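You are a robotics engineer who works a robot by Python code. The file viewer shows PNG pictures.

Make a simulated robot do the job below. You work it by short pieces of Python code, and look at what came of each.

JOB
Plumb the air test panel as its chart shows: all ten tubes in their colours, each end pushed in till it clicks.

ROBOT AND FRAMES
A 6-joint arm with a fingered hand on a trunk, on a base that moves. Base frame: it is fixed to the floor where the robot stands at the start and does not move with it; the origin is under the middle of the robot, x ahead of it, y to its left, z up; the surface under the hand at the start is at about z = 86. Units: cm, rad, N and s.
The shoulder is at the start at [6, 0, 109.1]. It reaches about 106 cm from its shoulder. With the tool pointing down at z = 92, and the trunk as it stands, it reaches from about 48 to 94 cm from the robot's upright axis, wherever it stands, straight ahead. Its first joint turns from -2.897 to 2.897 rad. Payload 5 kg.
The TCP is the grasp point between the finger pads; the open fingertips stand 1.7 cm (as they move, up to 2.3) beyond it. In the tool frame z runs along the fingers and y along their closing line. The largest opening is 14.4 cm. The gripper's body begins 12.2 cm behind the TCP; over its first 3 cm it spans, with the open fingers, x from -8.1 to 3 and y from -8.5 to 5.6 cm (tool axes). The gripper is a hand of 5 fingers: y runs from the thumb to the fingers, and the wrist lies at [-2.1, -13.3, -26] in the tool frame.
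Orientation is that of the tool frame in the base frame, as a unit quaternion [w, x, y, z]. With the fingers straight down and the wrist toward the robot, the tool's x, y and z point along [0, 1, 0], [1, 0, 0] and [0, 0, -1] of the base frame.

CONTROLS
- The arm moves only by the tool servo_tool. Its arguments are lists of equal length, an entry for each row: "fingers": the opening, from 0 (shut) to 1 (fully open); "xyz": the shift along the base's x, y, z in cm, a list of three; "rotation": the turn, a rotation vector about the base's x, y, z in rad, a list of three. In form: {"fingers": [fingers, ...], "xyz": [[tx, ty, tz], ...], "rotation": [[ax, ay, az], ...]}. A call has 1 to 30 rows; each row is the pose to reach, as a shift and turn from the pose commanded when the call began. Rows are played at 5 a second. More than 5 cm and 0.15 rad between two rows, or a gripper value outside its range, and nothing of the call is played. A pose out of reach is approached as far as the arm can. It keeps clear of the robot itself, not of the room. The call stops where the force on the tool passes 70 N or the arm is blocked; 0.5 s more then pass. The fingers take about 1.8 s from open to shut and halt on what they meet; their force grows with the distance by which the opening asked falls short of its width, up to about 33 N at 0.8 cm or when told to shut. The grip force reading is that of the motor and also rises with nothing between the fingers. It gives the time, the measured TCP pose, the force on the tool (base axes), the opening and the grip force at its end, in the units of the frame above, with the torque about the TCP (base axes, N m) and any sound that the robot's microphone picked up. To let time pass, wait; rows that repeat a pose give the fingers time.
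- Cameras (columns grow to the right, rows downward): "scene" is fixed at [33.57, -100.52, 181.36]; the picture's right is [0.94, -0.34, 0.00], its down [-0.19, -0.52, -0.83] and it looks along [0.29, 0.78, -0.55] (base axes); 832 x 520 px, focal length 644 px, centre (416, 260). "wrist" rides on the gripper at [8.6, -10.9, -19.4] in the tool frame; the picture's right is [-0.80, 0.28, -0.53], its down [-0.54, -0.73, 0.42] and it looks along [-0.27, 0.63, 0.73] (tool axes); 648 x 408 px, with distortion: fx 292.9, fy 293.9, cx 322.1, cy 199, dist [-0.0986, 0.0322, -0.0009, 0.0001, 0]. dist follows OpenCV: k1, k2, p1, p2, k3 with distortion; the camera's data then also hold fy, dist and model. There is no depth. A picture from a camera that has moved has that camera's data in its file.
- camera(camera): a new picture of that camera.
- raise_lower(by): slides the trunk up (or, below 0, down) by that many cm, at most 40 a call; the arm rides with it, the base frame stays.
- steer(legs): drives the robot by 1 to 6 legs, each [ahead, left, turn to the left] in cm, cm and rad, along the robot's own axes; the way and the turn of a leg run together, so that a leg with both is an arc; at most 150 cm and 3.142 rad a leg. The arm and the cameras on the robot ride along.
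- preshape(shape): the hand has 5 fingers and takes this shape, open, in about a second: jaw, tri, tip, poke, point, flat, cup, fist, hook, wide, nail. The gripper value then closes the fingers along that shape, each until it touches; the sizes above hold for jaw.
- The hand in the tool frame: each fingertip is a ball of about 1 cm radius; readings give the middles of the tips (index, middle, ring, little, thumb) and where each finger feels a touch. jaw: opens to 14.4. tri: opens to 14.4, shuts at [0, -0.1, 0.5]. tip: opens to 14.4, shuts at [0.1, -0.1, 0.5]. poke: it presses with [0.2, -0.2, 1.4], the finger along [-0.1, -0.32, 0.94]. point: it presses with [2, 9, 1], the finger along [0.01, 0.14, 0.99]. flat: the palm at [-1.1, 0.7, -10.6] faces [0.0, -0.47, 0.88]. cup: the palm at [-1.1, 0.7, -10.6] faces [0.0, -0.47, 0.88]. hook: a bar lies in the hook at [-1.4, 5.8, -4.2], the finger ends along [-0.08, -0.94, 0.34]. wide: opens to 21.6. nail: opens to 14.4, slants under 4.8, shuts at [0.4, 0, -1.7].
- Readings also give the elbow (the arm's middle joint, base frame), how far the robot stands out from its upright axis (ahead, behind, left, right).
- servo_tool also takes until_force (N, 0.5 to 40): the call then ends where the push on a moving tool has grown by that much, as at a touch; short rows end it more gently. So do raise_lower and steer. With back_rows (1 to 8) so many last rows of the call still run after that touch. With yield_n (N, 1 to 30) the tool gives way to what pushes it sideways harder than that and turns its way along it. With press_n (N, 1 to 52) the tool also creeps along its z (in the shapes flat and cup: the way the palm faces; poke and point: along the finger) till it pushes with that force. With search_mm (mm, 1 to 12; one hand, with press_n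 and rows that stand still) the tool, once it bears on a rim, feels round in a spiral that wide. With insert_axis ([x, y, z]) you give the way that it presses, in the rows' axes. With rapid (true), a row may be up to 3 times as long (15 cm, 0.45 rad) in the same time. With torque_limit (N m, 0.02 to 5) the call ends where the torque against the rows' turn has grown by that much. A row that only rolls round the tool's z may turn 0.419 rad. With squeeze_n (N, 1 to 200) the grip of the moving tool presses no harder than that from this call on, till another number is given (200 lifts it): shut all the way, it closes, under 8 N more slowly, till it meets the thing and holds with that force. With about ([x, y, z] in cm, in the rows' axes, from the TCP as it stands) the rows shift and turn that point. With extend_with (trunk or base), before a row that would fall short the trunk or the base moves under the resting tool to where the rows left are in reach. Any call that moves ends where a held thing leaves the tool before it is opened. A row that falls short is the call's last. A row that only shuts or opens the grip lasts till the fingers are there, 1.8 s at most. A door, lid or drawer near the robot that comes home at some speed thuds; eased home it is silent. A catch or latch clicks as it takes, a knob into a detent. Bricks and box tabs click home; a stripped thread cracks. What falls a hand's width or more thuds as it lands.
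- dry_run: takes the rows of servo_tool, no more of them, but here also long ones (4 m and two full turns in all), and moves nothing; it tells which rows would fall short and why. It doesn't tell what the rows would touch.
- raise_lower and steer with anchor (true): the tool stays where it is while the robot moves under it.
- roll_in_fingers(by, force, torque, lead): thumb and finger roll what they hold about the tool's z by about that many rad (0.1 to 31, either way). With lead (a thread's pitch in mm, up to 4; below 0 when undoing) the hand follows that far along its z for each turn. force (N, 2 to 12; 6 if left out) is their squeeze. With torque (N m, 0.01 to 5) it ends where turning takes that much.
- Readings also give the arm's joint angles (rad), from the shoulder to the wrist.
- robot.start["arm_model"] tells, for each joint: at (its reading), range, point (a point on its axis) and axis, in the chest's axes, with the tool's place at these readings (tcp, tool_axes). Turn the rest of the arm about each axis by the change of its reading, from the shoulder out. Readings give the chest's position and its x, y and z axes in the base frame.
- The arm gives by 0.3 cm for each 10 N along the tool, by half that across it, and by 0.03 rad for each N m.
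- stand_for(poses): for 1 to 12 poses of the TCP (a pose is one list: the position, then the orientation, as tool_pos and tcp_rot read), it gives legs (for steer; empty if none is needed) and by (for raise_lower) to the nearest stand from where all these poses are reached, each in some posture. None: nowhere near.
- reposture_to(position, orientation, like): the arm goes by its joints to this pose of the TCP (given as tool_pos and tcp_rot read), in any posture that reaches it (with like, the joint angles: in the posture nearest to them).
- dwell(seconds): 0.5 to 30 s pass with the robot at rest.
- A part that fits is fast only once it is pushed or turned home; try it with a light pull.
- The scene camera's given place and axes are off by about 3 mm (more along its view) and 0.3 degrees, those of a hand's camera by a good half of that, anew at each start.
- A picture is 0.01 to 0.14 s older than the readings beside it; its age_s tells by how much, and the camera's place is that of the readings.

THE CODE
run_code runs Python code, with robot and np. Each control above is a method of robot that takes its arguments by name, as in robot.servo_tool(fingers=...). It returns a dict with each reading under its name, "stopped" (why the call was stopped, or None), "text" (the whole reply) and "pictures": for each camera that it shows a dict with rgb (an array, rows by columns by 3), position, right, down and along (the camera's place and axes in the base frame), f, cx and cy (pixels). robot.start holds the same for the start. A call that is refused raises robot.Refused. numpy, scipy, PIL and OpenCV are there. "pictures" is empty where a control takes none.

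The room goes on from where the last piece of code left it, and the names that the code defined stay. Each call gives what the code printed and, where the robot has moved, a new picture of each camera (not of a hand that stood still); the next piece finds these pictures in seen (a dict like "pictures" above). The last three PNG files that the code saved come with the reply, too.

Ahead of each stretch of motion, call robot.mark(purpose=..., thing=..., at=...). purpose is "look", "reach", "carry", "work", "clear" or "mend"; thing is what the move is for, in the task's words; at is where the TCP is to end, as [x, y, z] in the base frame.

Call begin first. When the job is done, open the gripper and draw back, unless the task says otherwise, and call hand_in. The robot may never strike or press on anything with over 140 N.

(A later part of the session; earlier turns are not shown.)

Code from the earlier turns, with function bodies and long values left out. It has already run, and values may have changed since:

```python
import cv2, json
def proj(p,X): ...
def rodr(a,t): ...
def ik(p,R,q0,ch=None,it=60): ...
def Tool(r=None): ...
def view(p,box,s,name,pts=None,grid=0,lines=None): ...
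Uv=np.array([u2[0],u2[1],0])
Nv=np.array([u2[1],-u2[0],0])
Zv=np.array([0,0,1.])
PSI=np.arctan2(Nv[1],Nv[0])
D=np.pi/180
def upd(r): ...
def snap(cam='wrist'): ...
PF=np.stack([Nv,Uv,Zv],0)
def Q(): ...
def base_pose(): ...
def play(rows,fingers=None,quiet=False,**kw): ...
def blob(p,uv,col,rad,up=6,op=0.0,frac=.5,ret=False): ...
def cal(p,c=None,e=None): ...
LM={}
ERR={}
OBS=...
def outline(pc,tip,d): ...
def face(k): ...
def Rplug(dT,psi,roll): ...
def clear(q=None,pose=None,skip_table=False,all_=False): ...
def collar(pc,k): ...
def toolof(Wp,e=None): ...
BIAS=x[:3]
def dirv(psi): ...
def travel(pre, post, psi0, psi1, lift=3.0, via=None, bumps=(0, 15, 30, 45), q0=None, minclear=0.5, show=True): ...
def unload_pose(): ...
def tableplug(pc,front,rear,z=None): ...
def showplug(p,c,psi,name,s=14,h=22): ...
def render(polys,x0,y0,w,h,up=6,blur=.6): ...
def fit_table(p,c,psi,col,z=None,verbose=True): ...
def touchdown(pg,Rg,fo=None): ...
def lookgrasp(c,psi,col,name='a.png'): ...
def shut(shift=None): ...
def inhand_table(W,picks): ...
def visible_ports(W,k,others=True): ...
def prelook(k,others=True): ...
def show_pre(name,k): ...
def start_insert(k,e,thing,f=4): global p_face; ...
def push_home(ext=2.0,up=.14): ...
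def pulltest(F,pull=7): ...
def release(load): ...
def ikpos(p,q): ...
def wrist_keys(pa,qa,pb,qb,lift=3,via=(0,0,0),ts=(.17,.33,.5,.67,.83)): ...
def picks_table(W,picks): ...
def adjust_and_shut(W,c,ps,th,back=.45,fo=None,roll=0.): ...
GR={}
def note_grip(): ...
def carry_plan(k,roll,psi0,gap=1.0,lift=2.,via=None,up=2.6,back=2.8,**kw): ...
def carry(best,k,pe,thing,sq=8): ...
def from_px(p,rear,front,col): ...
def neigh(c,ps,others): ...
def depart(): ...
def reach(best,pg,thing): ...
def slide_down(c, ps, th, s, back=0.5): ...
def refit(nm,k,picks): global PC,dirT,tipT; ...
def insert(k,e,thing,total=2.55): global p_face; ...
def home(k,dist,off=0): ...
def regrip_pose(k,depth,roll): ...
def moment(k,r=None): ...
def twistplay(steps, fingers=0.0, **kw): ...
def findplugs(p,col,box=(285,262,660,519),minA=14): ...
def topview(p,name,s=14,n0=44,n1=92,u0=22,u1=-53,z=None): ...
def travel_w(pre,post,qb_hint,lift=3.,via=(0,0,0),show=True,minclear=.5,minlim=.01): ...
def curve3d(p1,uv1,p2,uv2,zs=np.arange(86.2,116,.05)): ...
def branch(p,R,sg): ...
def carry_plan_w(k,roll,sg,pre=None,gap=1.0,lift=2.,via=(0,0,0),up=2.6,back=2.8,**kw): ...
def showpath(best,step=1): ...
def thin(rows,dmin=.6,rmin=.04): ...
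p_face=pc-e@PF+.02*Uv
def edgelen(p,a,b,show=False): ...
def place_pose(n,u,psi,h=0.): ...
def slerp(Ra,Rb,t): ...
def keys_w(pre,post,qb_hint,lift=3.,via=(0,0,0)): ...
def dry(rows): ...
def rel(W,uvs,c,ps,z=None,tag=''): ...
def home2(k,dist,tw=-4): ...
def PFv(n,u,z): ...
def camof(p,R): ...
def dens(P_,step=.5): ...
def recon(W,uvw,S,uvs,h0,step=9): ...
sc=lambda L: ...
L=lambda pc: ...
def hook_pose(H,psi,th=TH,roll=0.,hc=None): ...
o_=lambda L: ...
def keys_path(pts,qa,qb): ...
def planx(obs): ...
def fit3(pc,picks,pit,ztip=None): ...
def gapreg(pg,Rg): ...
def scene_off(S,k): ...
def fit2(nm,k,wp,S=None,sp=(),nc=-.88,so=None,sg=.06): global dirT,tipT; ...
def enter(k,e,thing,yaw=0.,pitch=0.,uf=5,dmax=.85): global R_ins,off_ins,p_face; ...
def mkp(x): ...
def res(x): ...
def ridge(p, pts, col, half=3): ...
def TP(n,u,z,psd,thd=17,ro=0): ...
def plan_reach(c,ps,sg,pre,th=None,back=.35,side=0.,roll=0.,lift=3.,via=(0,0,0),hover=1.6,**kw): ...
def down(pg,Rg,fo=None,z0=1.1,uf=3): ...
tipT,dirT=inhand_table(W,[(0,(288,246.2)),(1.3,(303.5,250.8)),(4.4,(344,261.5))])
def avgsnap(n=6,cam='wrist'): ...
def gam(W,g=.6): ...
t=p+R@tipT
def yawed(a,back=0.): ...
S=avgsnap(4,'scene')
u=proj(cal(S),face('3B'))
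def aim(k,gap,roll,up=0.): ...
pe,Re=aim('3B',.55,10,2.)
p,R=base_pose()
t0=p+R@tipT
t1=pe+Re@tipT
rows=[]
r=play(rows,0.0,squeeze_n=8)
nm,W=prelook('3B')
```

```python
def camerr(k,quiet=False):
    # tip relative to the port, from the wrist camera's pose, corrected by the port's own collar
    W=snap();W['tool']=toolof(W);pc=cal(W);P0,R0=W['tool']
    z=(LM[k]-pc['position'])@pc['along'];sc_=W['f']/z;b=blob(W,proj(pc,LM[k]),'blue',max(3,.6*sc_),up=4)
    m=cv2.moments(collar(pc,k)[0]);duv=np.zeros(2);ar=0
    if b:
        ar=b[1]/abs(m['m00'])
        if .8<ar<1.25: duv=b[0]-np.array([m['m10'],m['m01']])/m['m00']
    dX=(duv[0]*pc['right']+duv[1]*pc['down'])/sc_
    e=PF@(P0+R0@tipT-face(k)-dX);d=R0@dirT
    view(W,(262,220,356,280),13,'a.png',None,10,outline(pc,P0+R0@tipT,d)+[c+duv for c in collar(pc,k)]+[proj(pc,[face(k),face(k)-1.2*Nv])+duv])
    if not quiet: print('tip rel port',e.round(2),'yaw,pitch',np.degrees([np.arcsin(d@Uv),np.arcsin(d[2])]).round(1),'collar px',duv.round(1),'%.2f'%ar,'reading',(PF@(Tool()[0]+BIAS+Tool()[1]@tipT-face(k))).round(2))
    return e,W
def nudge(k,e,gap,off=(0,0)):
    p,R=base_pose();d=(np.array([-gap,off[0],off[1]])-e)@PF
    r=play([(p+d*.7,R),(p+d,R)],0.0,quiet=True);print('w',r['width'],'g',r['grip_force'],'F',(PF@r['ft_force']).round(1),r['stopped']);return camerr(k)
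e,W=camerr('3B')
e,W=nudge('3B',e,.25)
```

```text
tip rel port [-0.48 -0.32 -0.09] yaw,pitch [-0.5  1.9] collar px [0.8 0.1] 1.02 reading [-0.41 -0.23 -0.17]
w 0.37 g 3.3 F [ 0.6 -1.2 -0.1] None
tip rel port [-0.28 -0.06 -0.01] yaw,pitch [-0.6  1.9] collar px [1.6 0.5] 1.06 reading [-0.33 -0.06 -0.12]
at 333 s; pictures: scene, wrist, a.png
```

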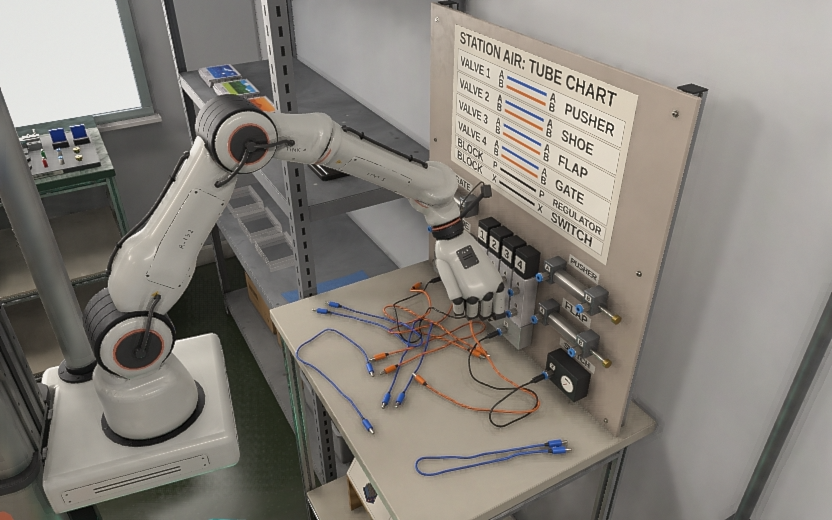

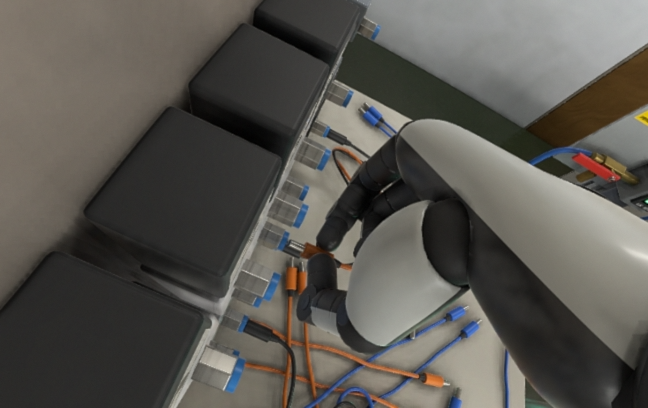

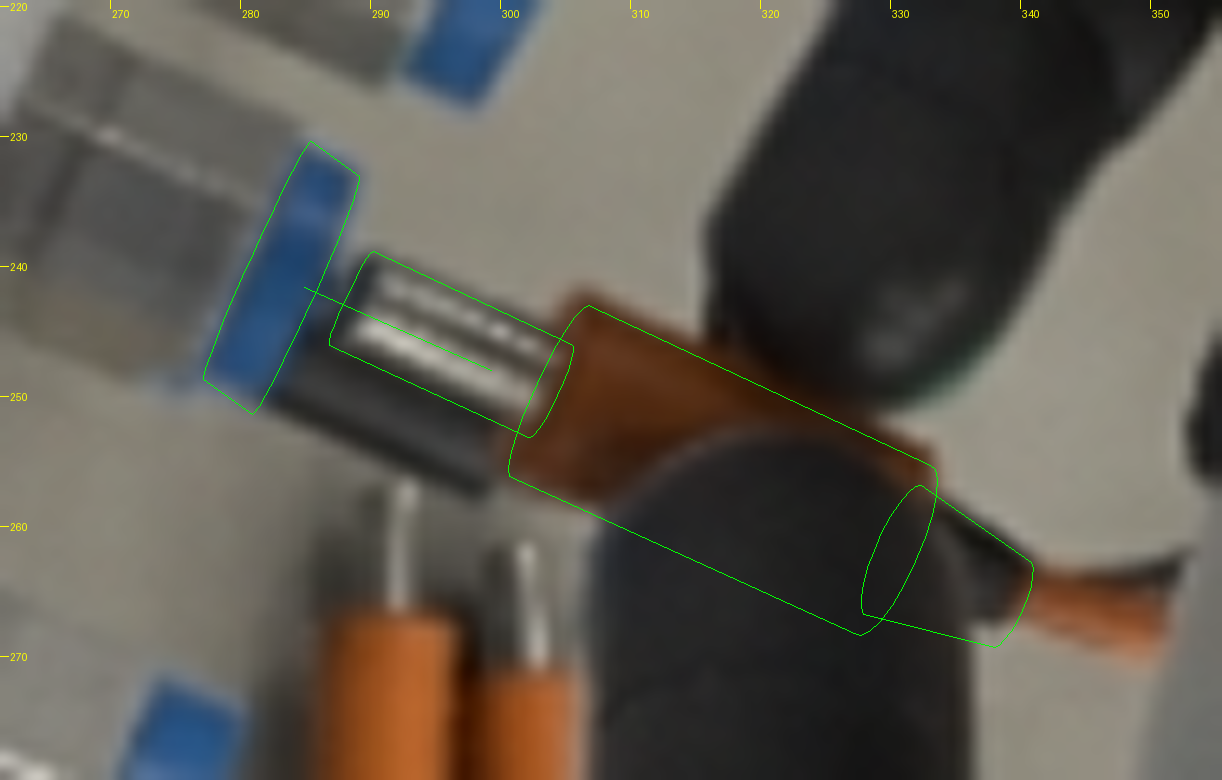

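```python
def slide_in(k,e,thing,dmax=.8,uf=3,step=.11):
    global p_face,R_ins,off_ins
    pc,R_ins=base_pose();off_ins=Tool()[0]-pc;p_face=pc-e@PF
    robot.mark(purpose='work',thing=thing,at=(p_face+1.3*Nv).tolist())
    ss=np.arange(min(e[0]+.15,dmax),dmax+.05,step)
    r=play([(p_face+s*Nv,R_ins) for s in ss],0.0,until_force=uf,quiet=True)
    dep=(Tool()[0]-off_ins-p_face)@PF.T;F=PF@r['ft_force'];print('depth',dep.round(2),'F',F.round(1),'w',r['width'],'g',r['grip_force'],'stop',r['stopped'] and r['stopped'][:18],'of',len(ss),'heard',r.get('heard'),r.get('touch'))
    return r,dep
r,dep=slide_in('3B',e,'orange tube end into valve 3 B');e,W=camerr('3B')
```

```text
depth [0.77 0.22 0.04] F [-1.3 -0.1 -0.7] w 0.37 g 4.0 stop None of 9 heard None [[0.15, 0.51, -0.95], None, None, None, [0.28, -0.58, -0.91]]
tip rel port [ 0.74  0.15 -0.01] yaw,pitch [-0.7  1.8] collar px [1.3 1.5] 0.91 reading [ 0.72  0.22 -0.07]
at 335 s; pictures: scene, wrist, a.png
```

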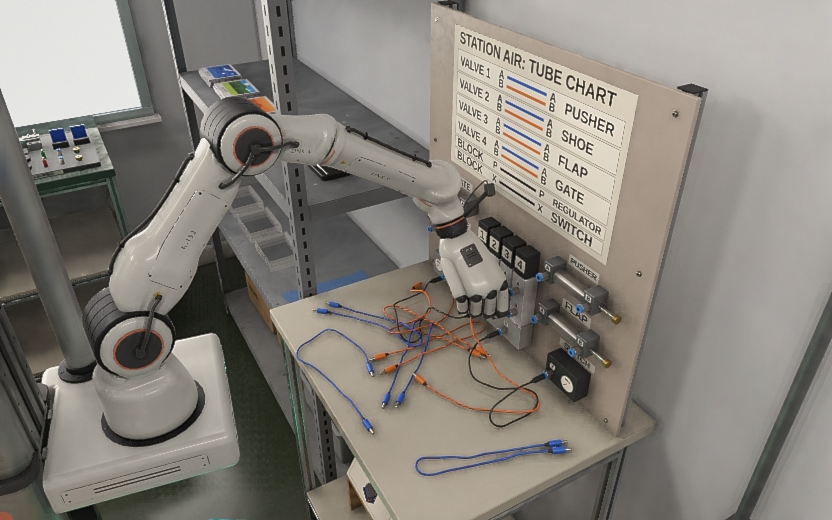

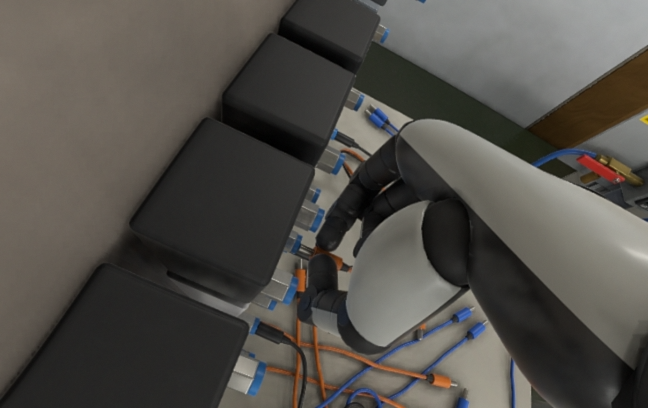

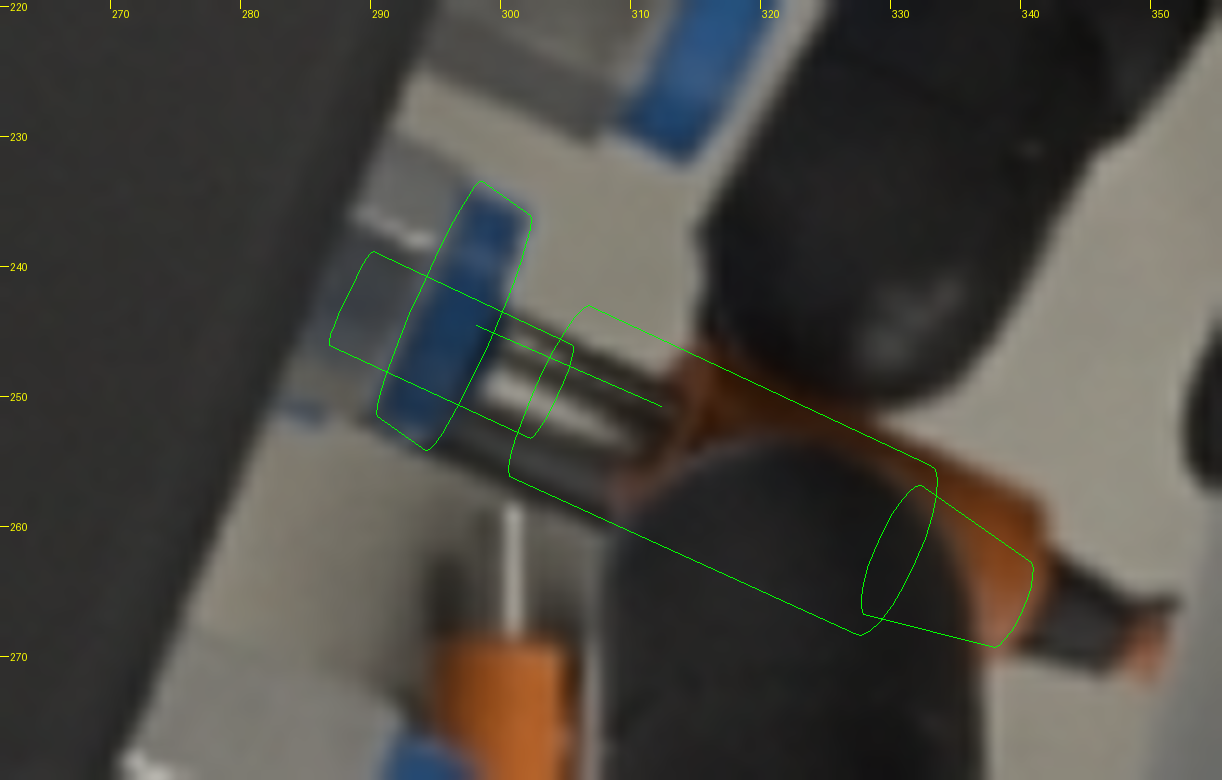

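```python
tipT=tipT-.68*dirT
p,R=base_pose();d=PFv(0,-.17,.07)
robot.mark(purpose='work',thing='orange tube end into valve 3 B',at=(p+d+.6*Nv).tolist())
r=play([(p+d*.6-.05*Nv,R),(p+d-.05*Nv,R),(p+d-.05*Nv,R),(p+d,R),(p+d+.08*Nv,R),(p+d+.15*Nv,R)],0.0,quiet=True)
print(r['width'],r['grip_force'],PF@r['ft_force'],r.get('touch'));e,W=camerr('3B')
Wa=avgsnap();view(gam(Wa),(280,228,356,276),17,'b.png',None,10)
```

```text
0.37 3.8 [-0.61 -0.61  0.5 ] [[0.22, 0.48, -1.02], None, None, None, [0.15, -0.65, -0.68]]
tip rel port [ 0.26 -0.01  0.14] yaw,pitch [-0.7  1.9] collar px [0.5 1.3] 0.85 reading [ 0.19 -0.01 -0.  ]
at 337 s; pictures: scene, wrist, a.png, b.png
```

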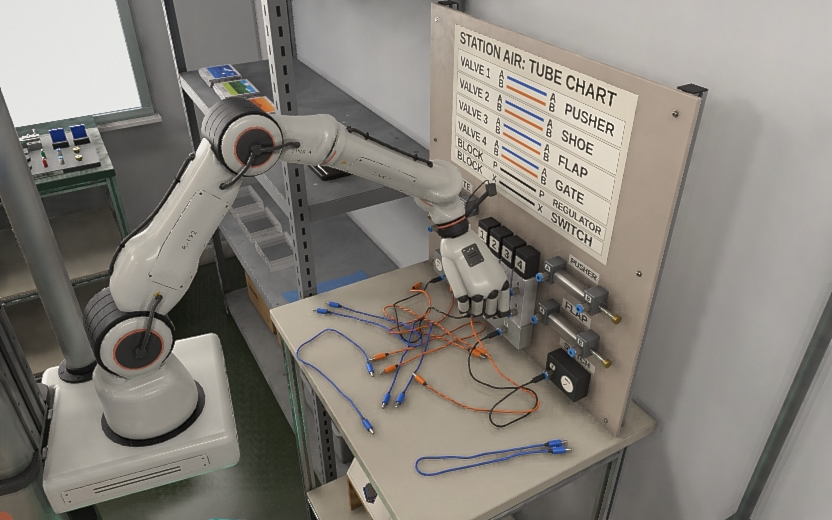

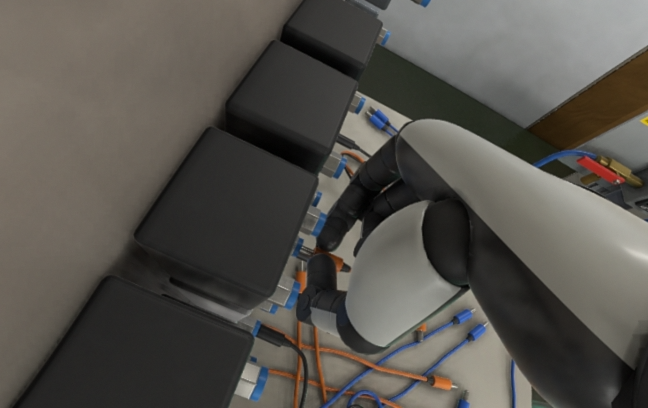

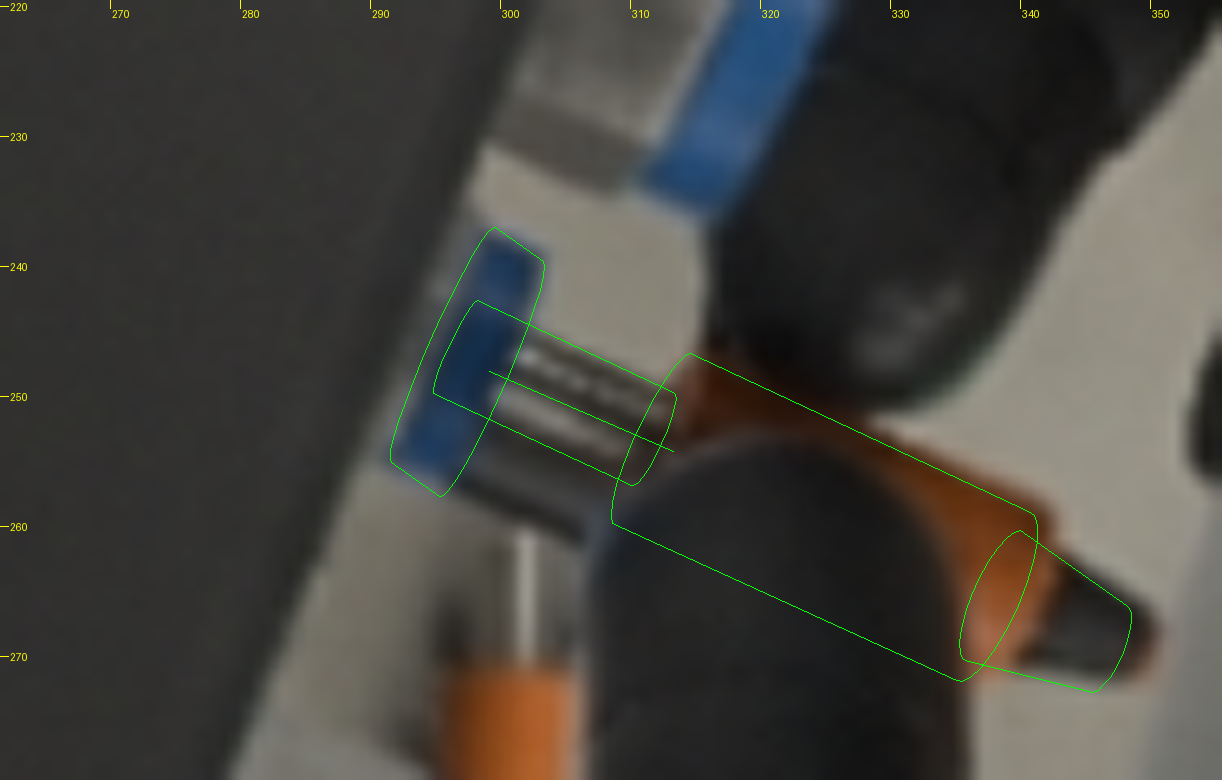

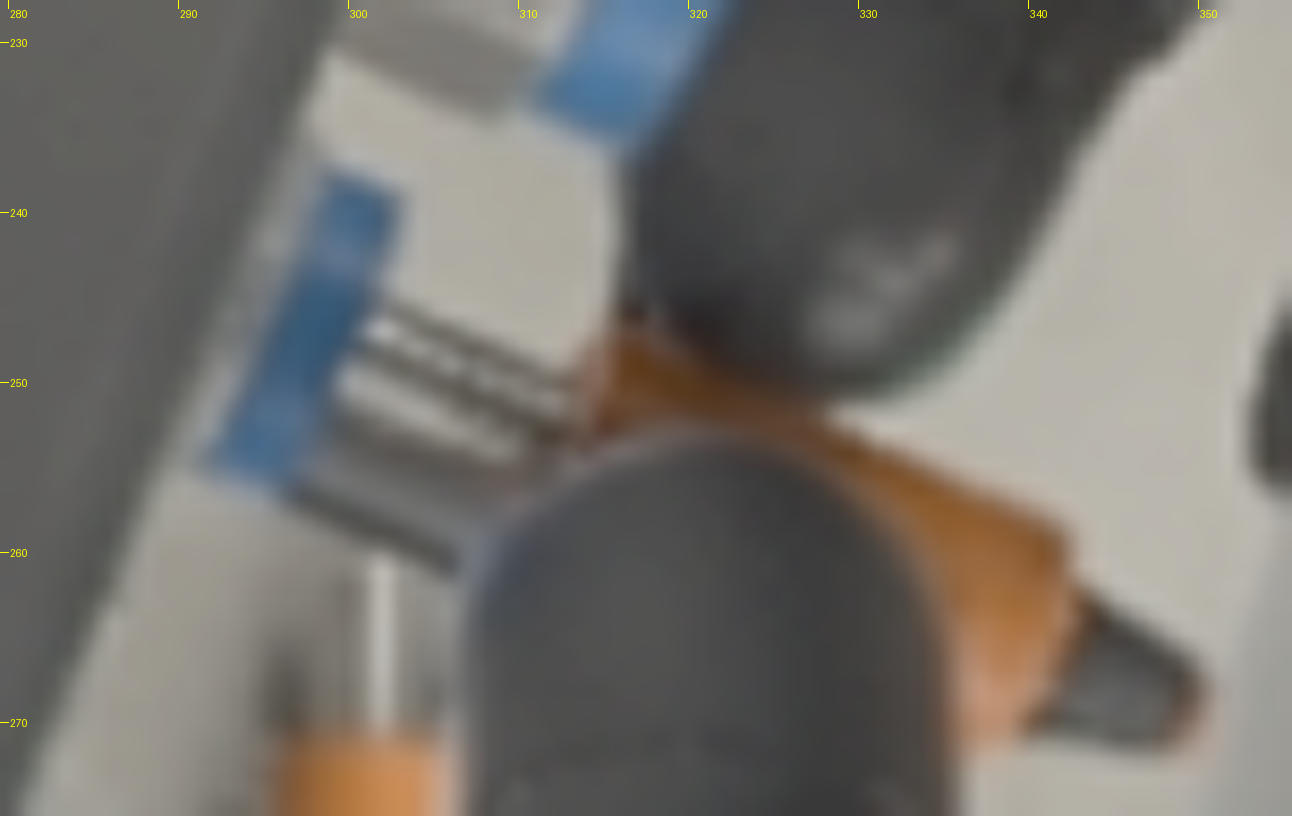

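```python
tipT=tipT-.07*dirT
p,R=base_pose()
r=play([(p+.1*Nv,R),(p+.2*Nv,R)],0.0,quiet=True)
print(r['width'],r['grip_force'],PF@r['ft_force'],r.get('touch'));e,W=camerr('3B')
```

```text
0.38 3.9 [-1.82  0.   -0.3 ] [[0.15, 0.48, -0.8], None, None, None, [0.1, -0.65, -0.86]]
tip rel port [ 0.37 -0.04 -0.03] yaw,pitch [-0.1  1.8] collar px [0. 0.] 0.61 reading [0.28 0.01 0.12]
at 338 s; pictures: scene, wrist, a.png
```

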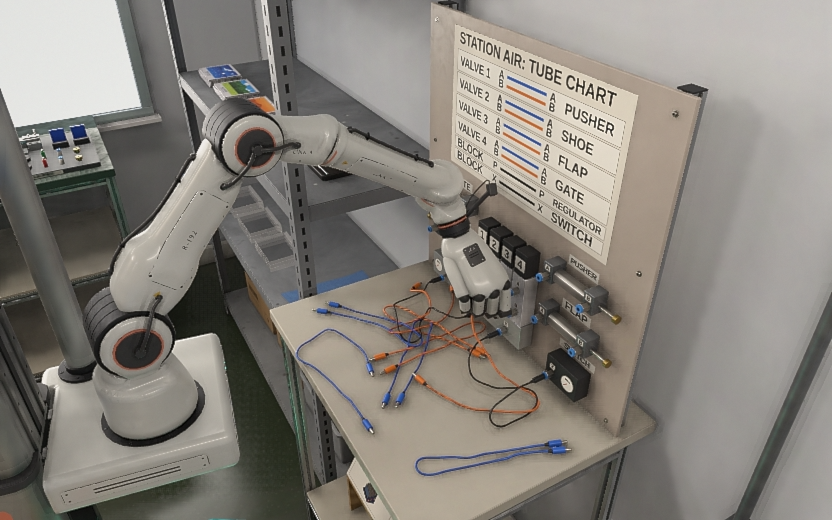

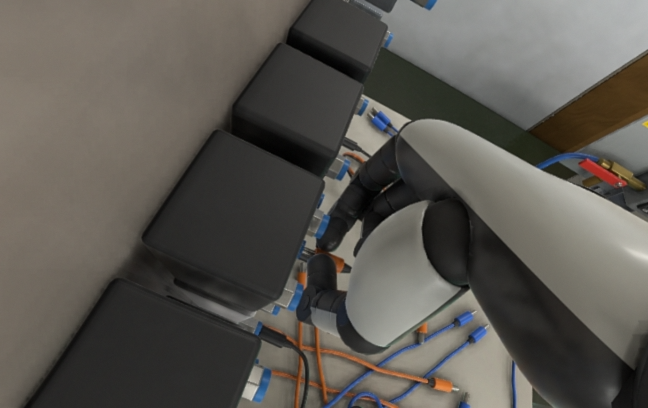

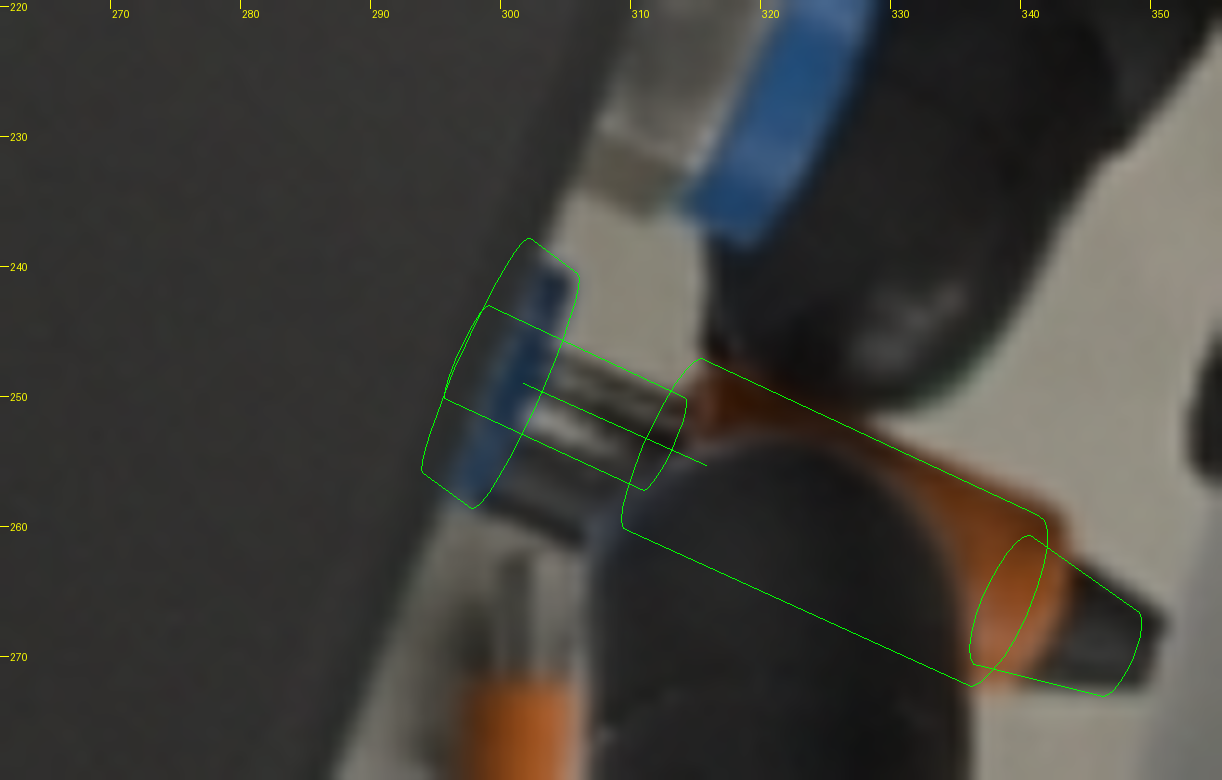

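```python
tipT=tipT-.08*dirT
p,R=base_pose()
r=play([(p+.1*Nv,R),(p+.2*Nv,R),(p+.3*Nv,R)],0.0,quiet=True)
print(r['width'],r['grip_force'],PF@r['ft_force'],r.get('touch'),r['fingertips']);e,W=camerr('3B')
S=snap('scene');u=proj(cal(S),face('3B'));view(S,(u[0]-45,u[1]-45,u[0]+30,u[1]+35),12,'b.png',None,10)
print(clear(Q(),skip_table=True,all_=True))
```

```text
0.35 7.6 [-2.94 -0.62 -0.9 ] [[0.12, 0.44, -0.9], None, None, None, [0.07, -0.6, -0.82]] [[0.56, 1.25, -1.54], [-1.14, -0.37, -7.84], [-3.67, -0.79, -8.93], [-5.2, -0.96, -9.63], [0.37, -1.43, -1.75]]
tip rel port [ 0.55  0.09 -0.01] yaw,pitch [-0.2  1.8] collar px [0. 0.] 0.00 reading [0.52 0.09 0.09]
[(0.7, '4A:kn1'), (1.1, 'panel:cam'), (1.2, '2A:thb3'), (1.3, '4B:idx2')]
at 339 s; pictures: scene, wrist, a.png, b.png
```

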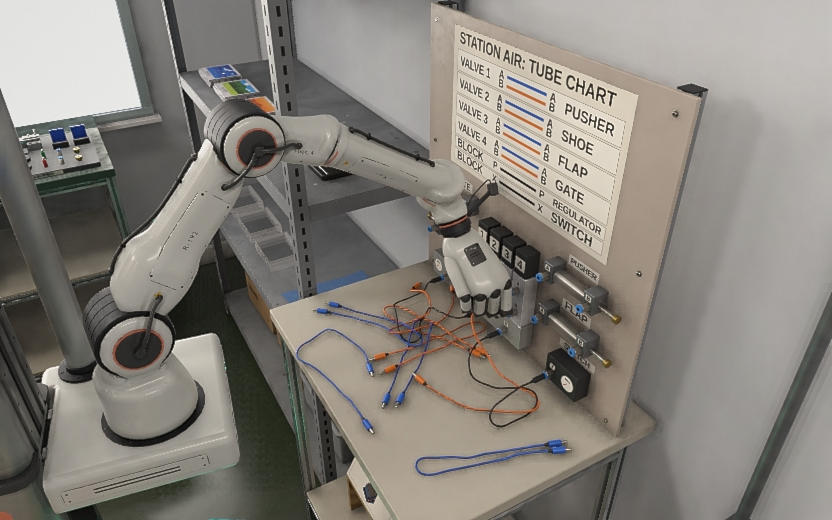

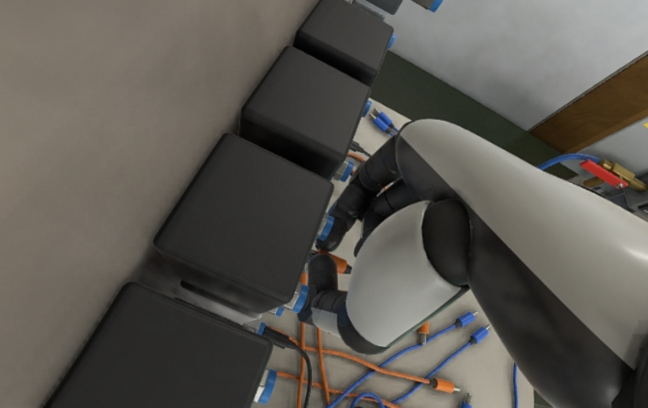

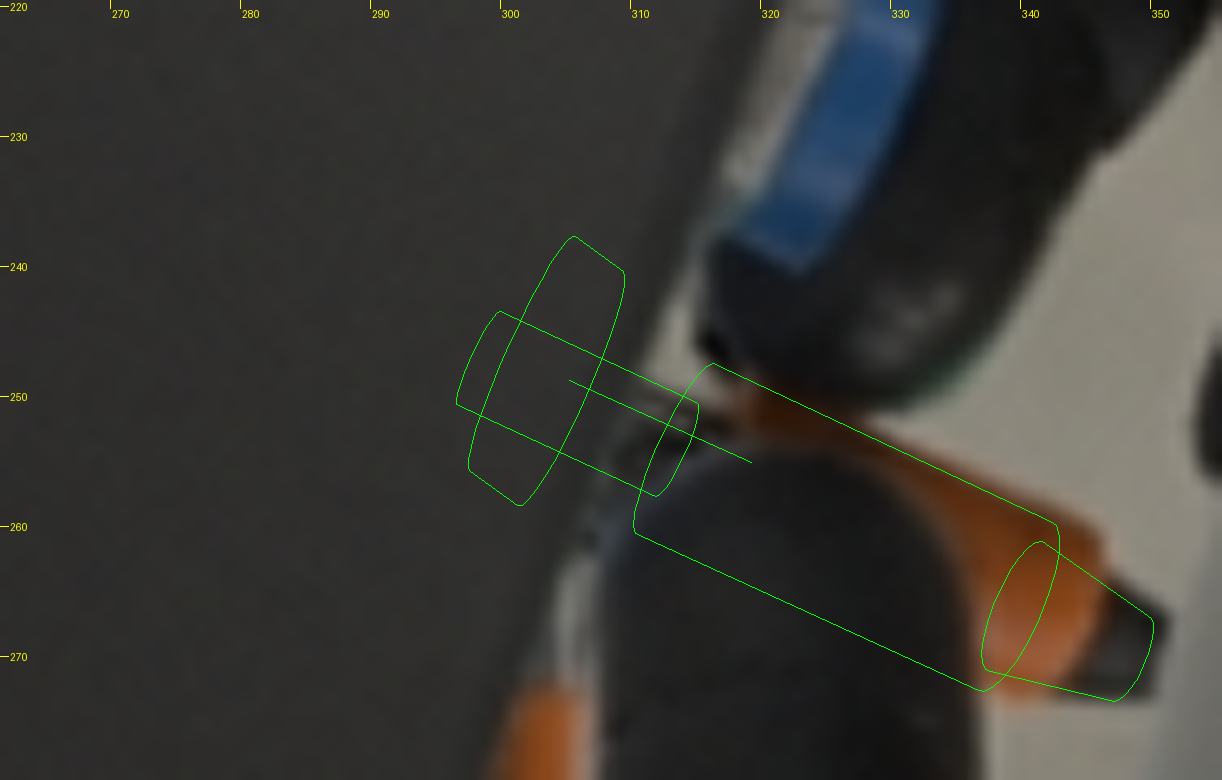

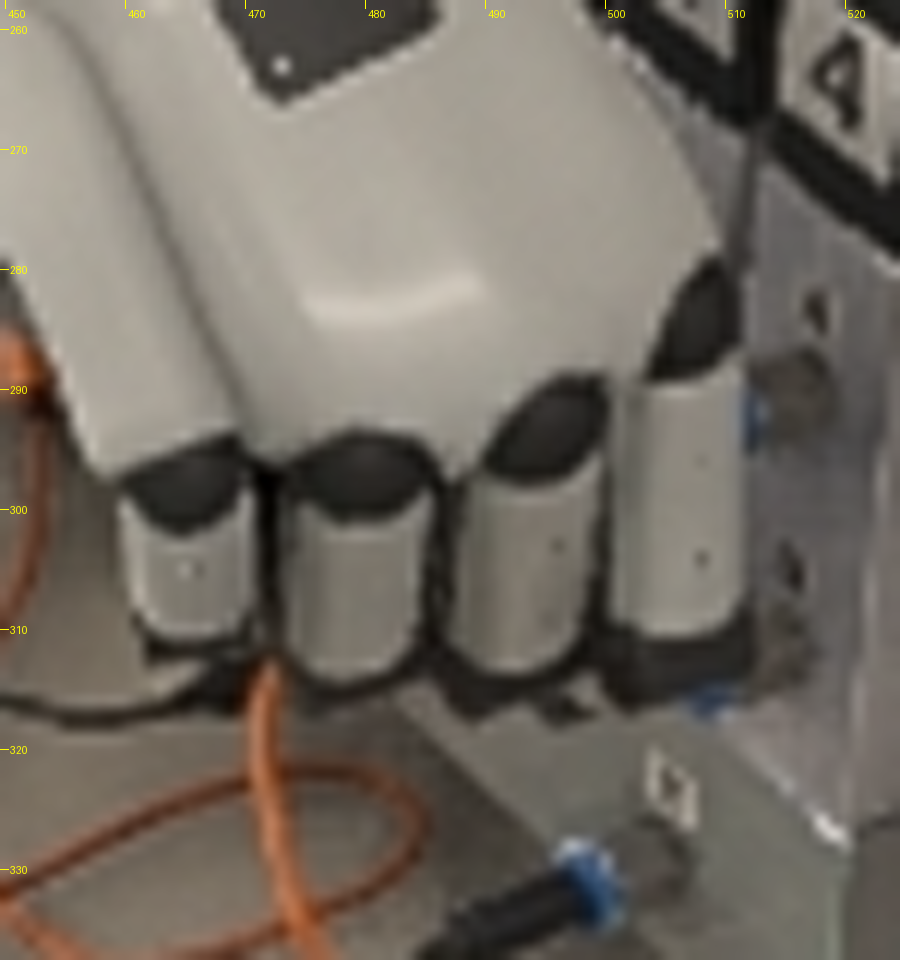

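```python
r=upd(robot.dwell(seconds=1.0));print(r['text'][:520]);print(PF@r['mean force'])
e,W=camerr('3B');Wa=avgsnap();view(gam(Wa),(296,232,360,280),19,'b.png',None,10)
```

```text
time_s: 339.6
tool_pos: [85.17, -3.66, 97.57]
tcp_rot: [-0.092, 0.989, 0.064, 0.099]
ft_force: [-2.1, -1.6, 0.0]
mean force: [-1.93, -0.66, -0.26]
wrist_torque: [0.02, -0.02, -0.01]
width: 0.44
grip_force: 5.9
shape: nail
fingertips: [[0.48, 1.17, -1.6], [-1.19, -0.43, -8.06], [-3.47, -0.74, -9.03], [-5.24, -0.91, -9.85], [0.37, -1.43, -1.75]]
touch: [[-0.09, 0.49, -0.83], -, -, -, [0.11, -0.64, -0.79]]
joint angles: [-0.237, 0.606, 0.0, 1.525, -0.923, 1.129, 1.789]
elbow: [40.22, -4.93, 142.94]
trunk travel left (
[-2.01 -0.33 -0.26]
tip rel port [ 0.56  0.09 -0.01] yaw,pitch [-0.2  1.8] collar px [0. 0.] 0.00 reading [0.53 0.1  0.09]
at 340 s; pictures: scene, wrist, a.png, b.png
```

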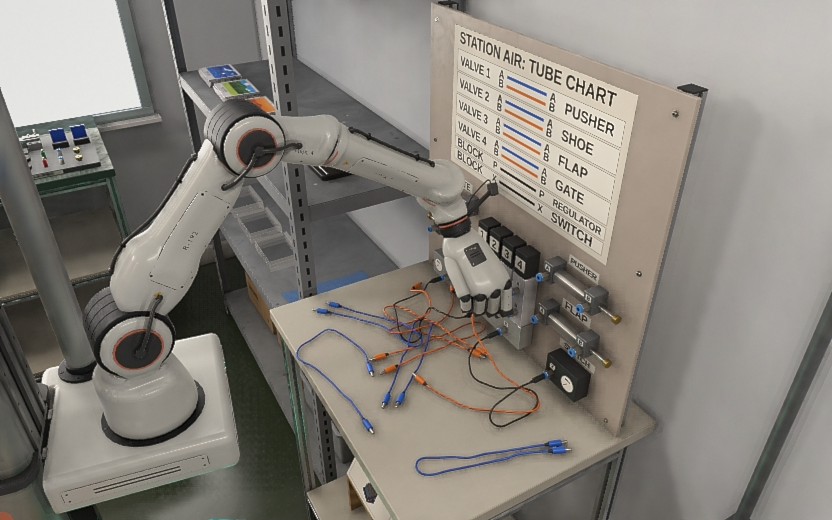

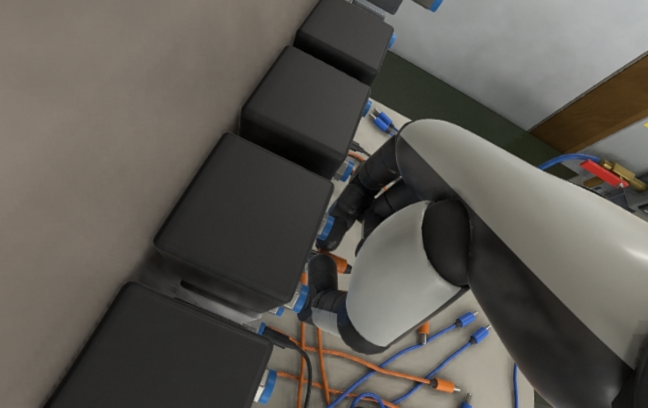

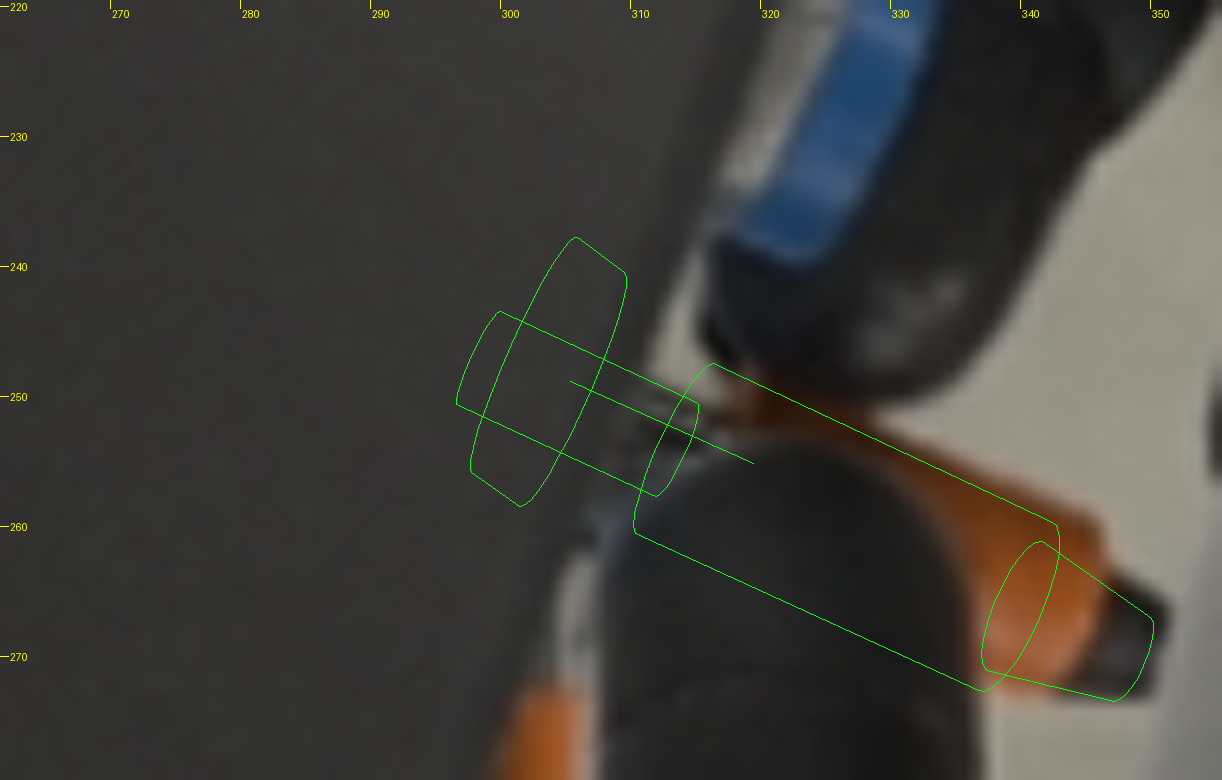

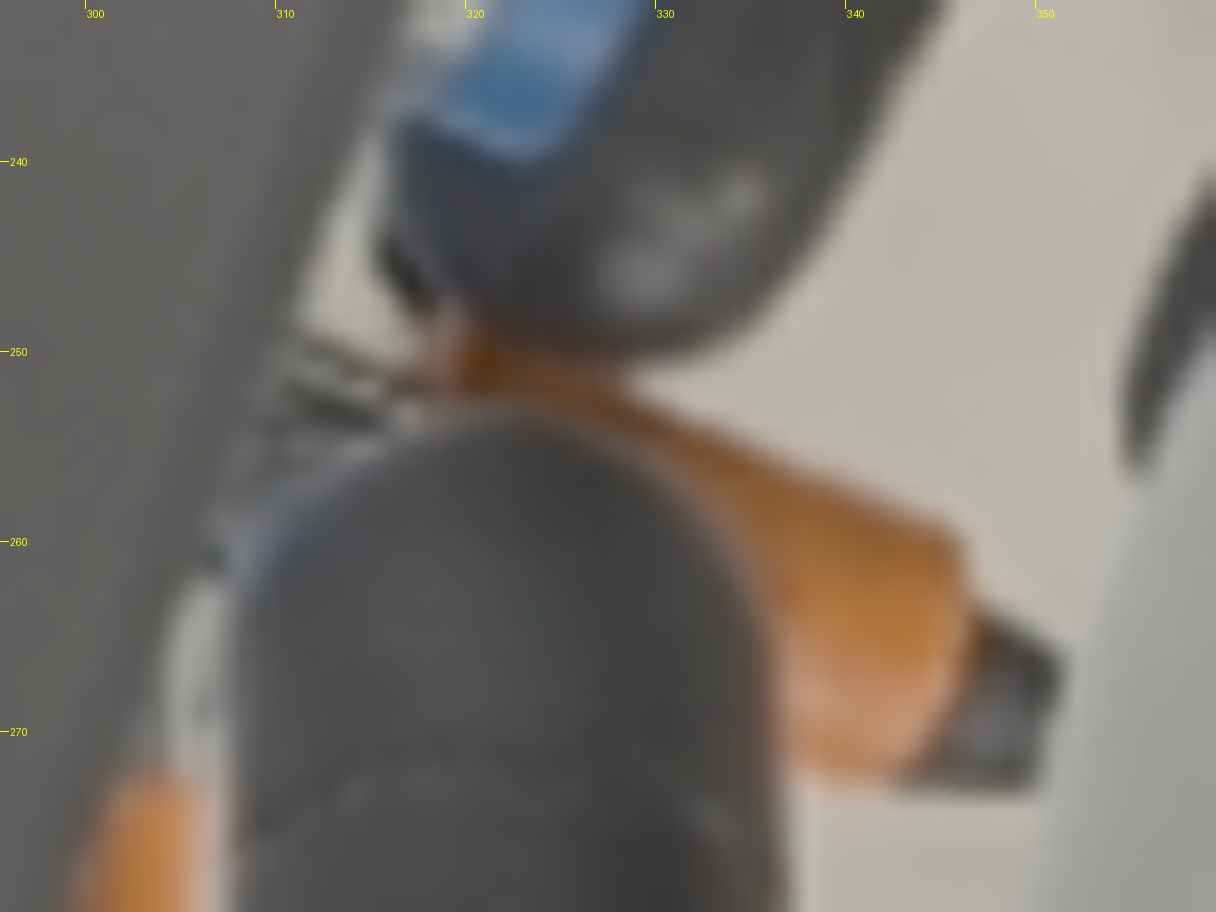

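```python
tipT=tipT-.27*dirT
p,R=base_pose()
r=play([(p-.1*Nv,R),(p-.2*Nv,R),(p-.2*Nv,R),(p-.2*Nv,R),(p-.2*Nv,R)],0.0,quiet=True)
print(r['width'],r['grip_force'],PF@r['mean force'],r.get('touch'));e,W=camerr('3B')
```

```text
0.4 3.5 [ 0.17 -0.03  0.05] [[0.07, 0.47, -0.87], None, None, None, [0.14, -0.59, -0.88]]
tip rel port [0.12 0.02 0.04] yaw,pitch [-0.1  1.7] collar px [0. 0.] 0.00 reading [0.23 0.09 0.06]
at 341 s; pictures: scene, wrist, a.png
```

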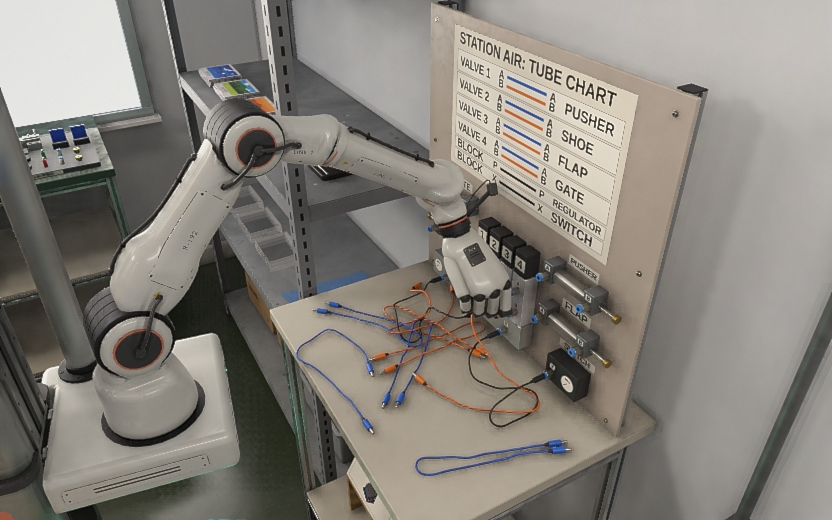

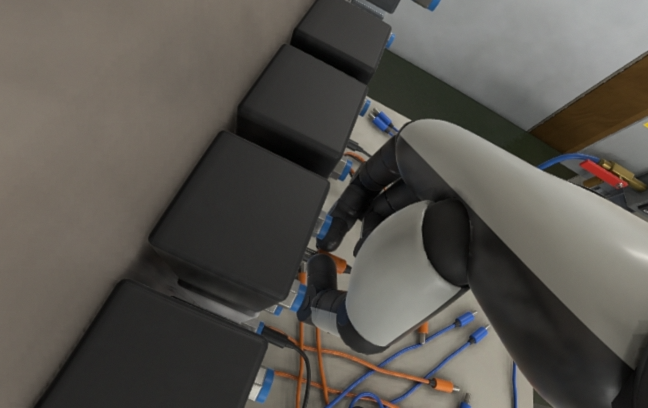

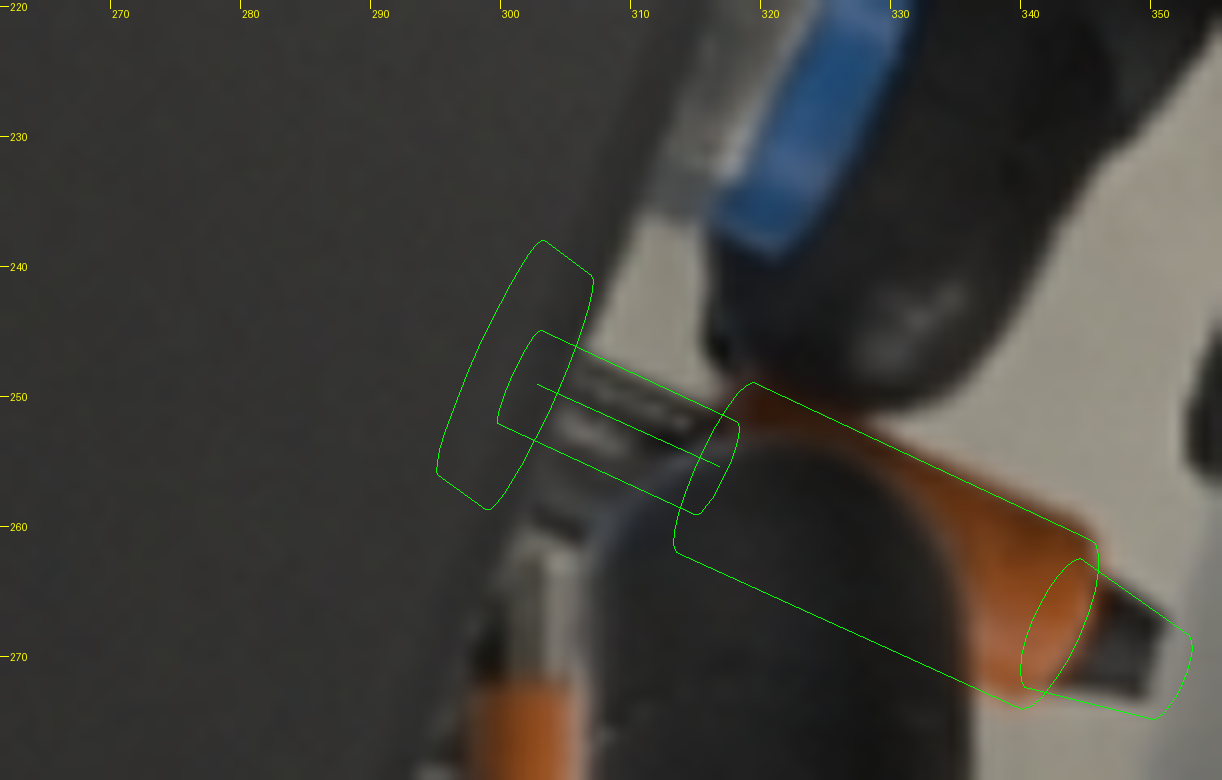

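```python
def step(d,hold=3):
    p,R=base_pose();r=play([(p+d@PF,R)]*(hold+1),0.0,quiet=True);F=PF@r['mean force']
    print('moved',np.round(d,2),'F',F.round(2),'w',r['width'],'g',r['grip_force'],'tip',(PF@(Tool()[0]+BIAS+Tool()[1]@tipT-face('3B'))).round(2),r.get('heard'));return F
F=step(np.array([.08,-.12,-.1]))
for i in range(4):
    if F[0]<-1.3: break
    F=step(np.array([.09,np.clip(.1*F[1],-.05,.05),np.clip(.1*F[2],-.05,.05)]))
e,W=camerr('3B')
```

```text
moved [ 0.08 -0.12 -0.1 ] F [-0.77 -0.2  -0.2 ] w 0.33 g 4.0 tip [ 0.17 -0.   -0.01] None
moved [ 0.09 -0.02 -0.02] F [-1.5   0.35 -0.2 ] w 0.33 g 3.5 tip [ 0.14 -0.13  0.04] None
tip rel port [ 0.19 -0.18  0.  ] yaw,pitch [-0.2  1.8] collar px [0. 0.] 0.00 reading [ 0.14 -0.13  0.04]
at 343 s; pictures: scene, wrist, a.png
```

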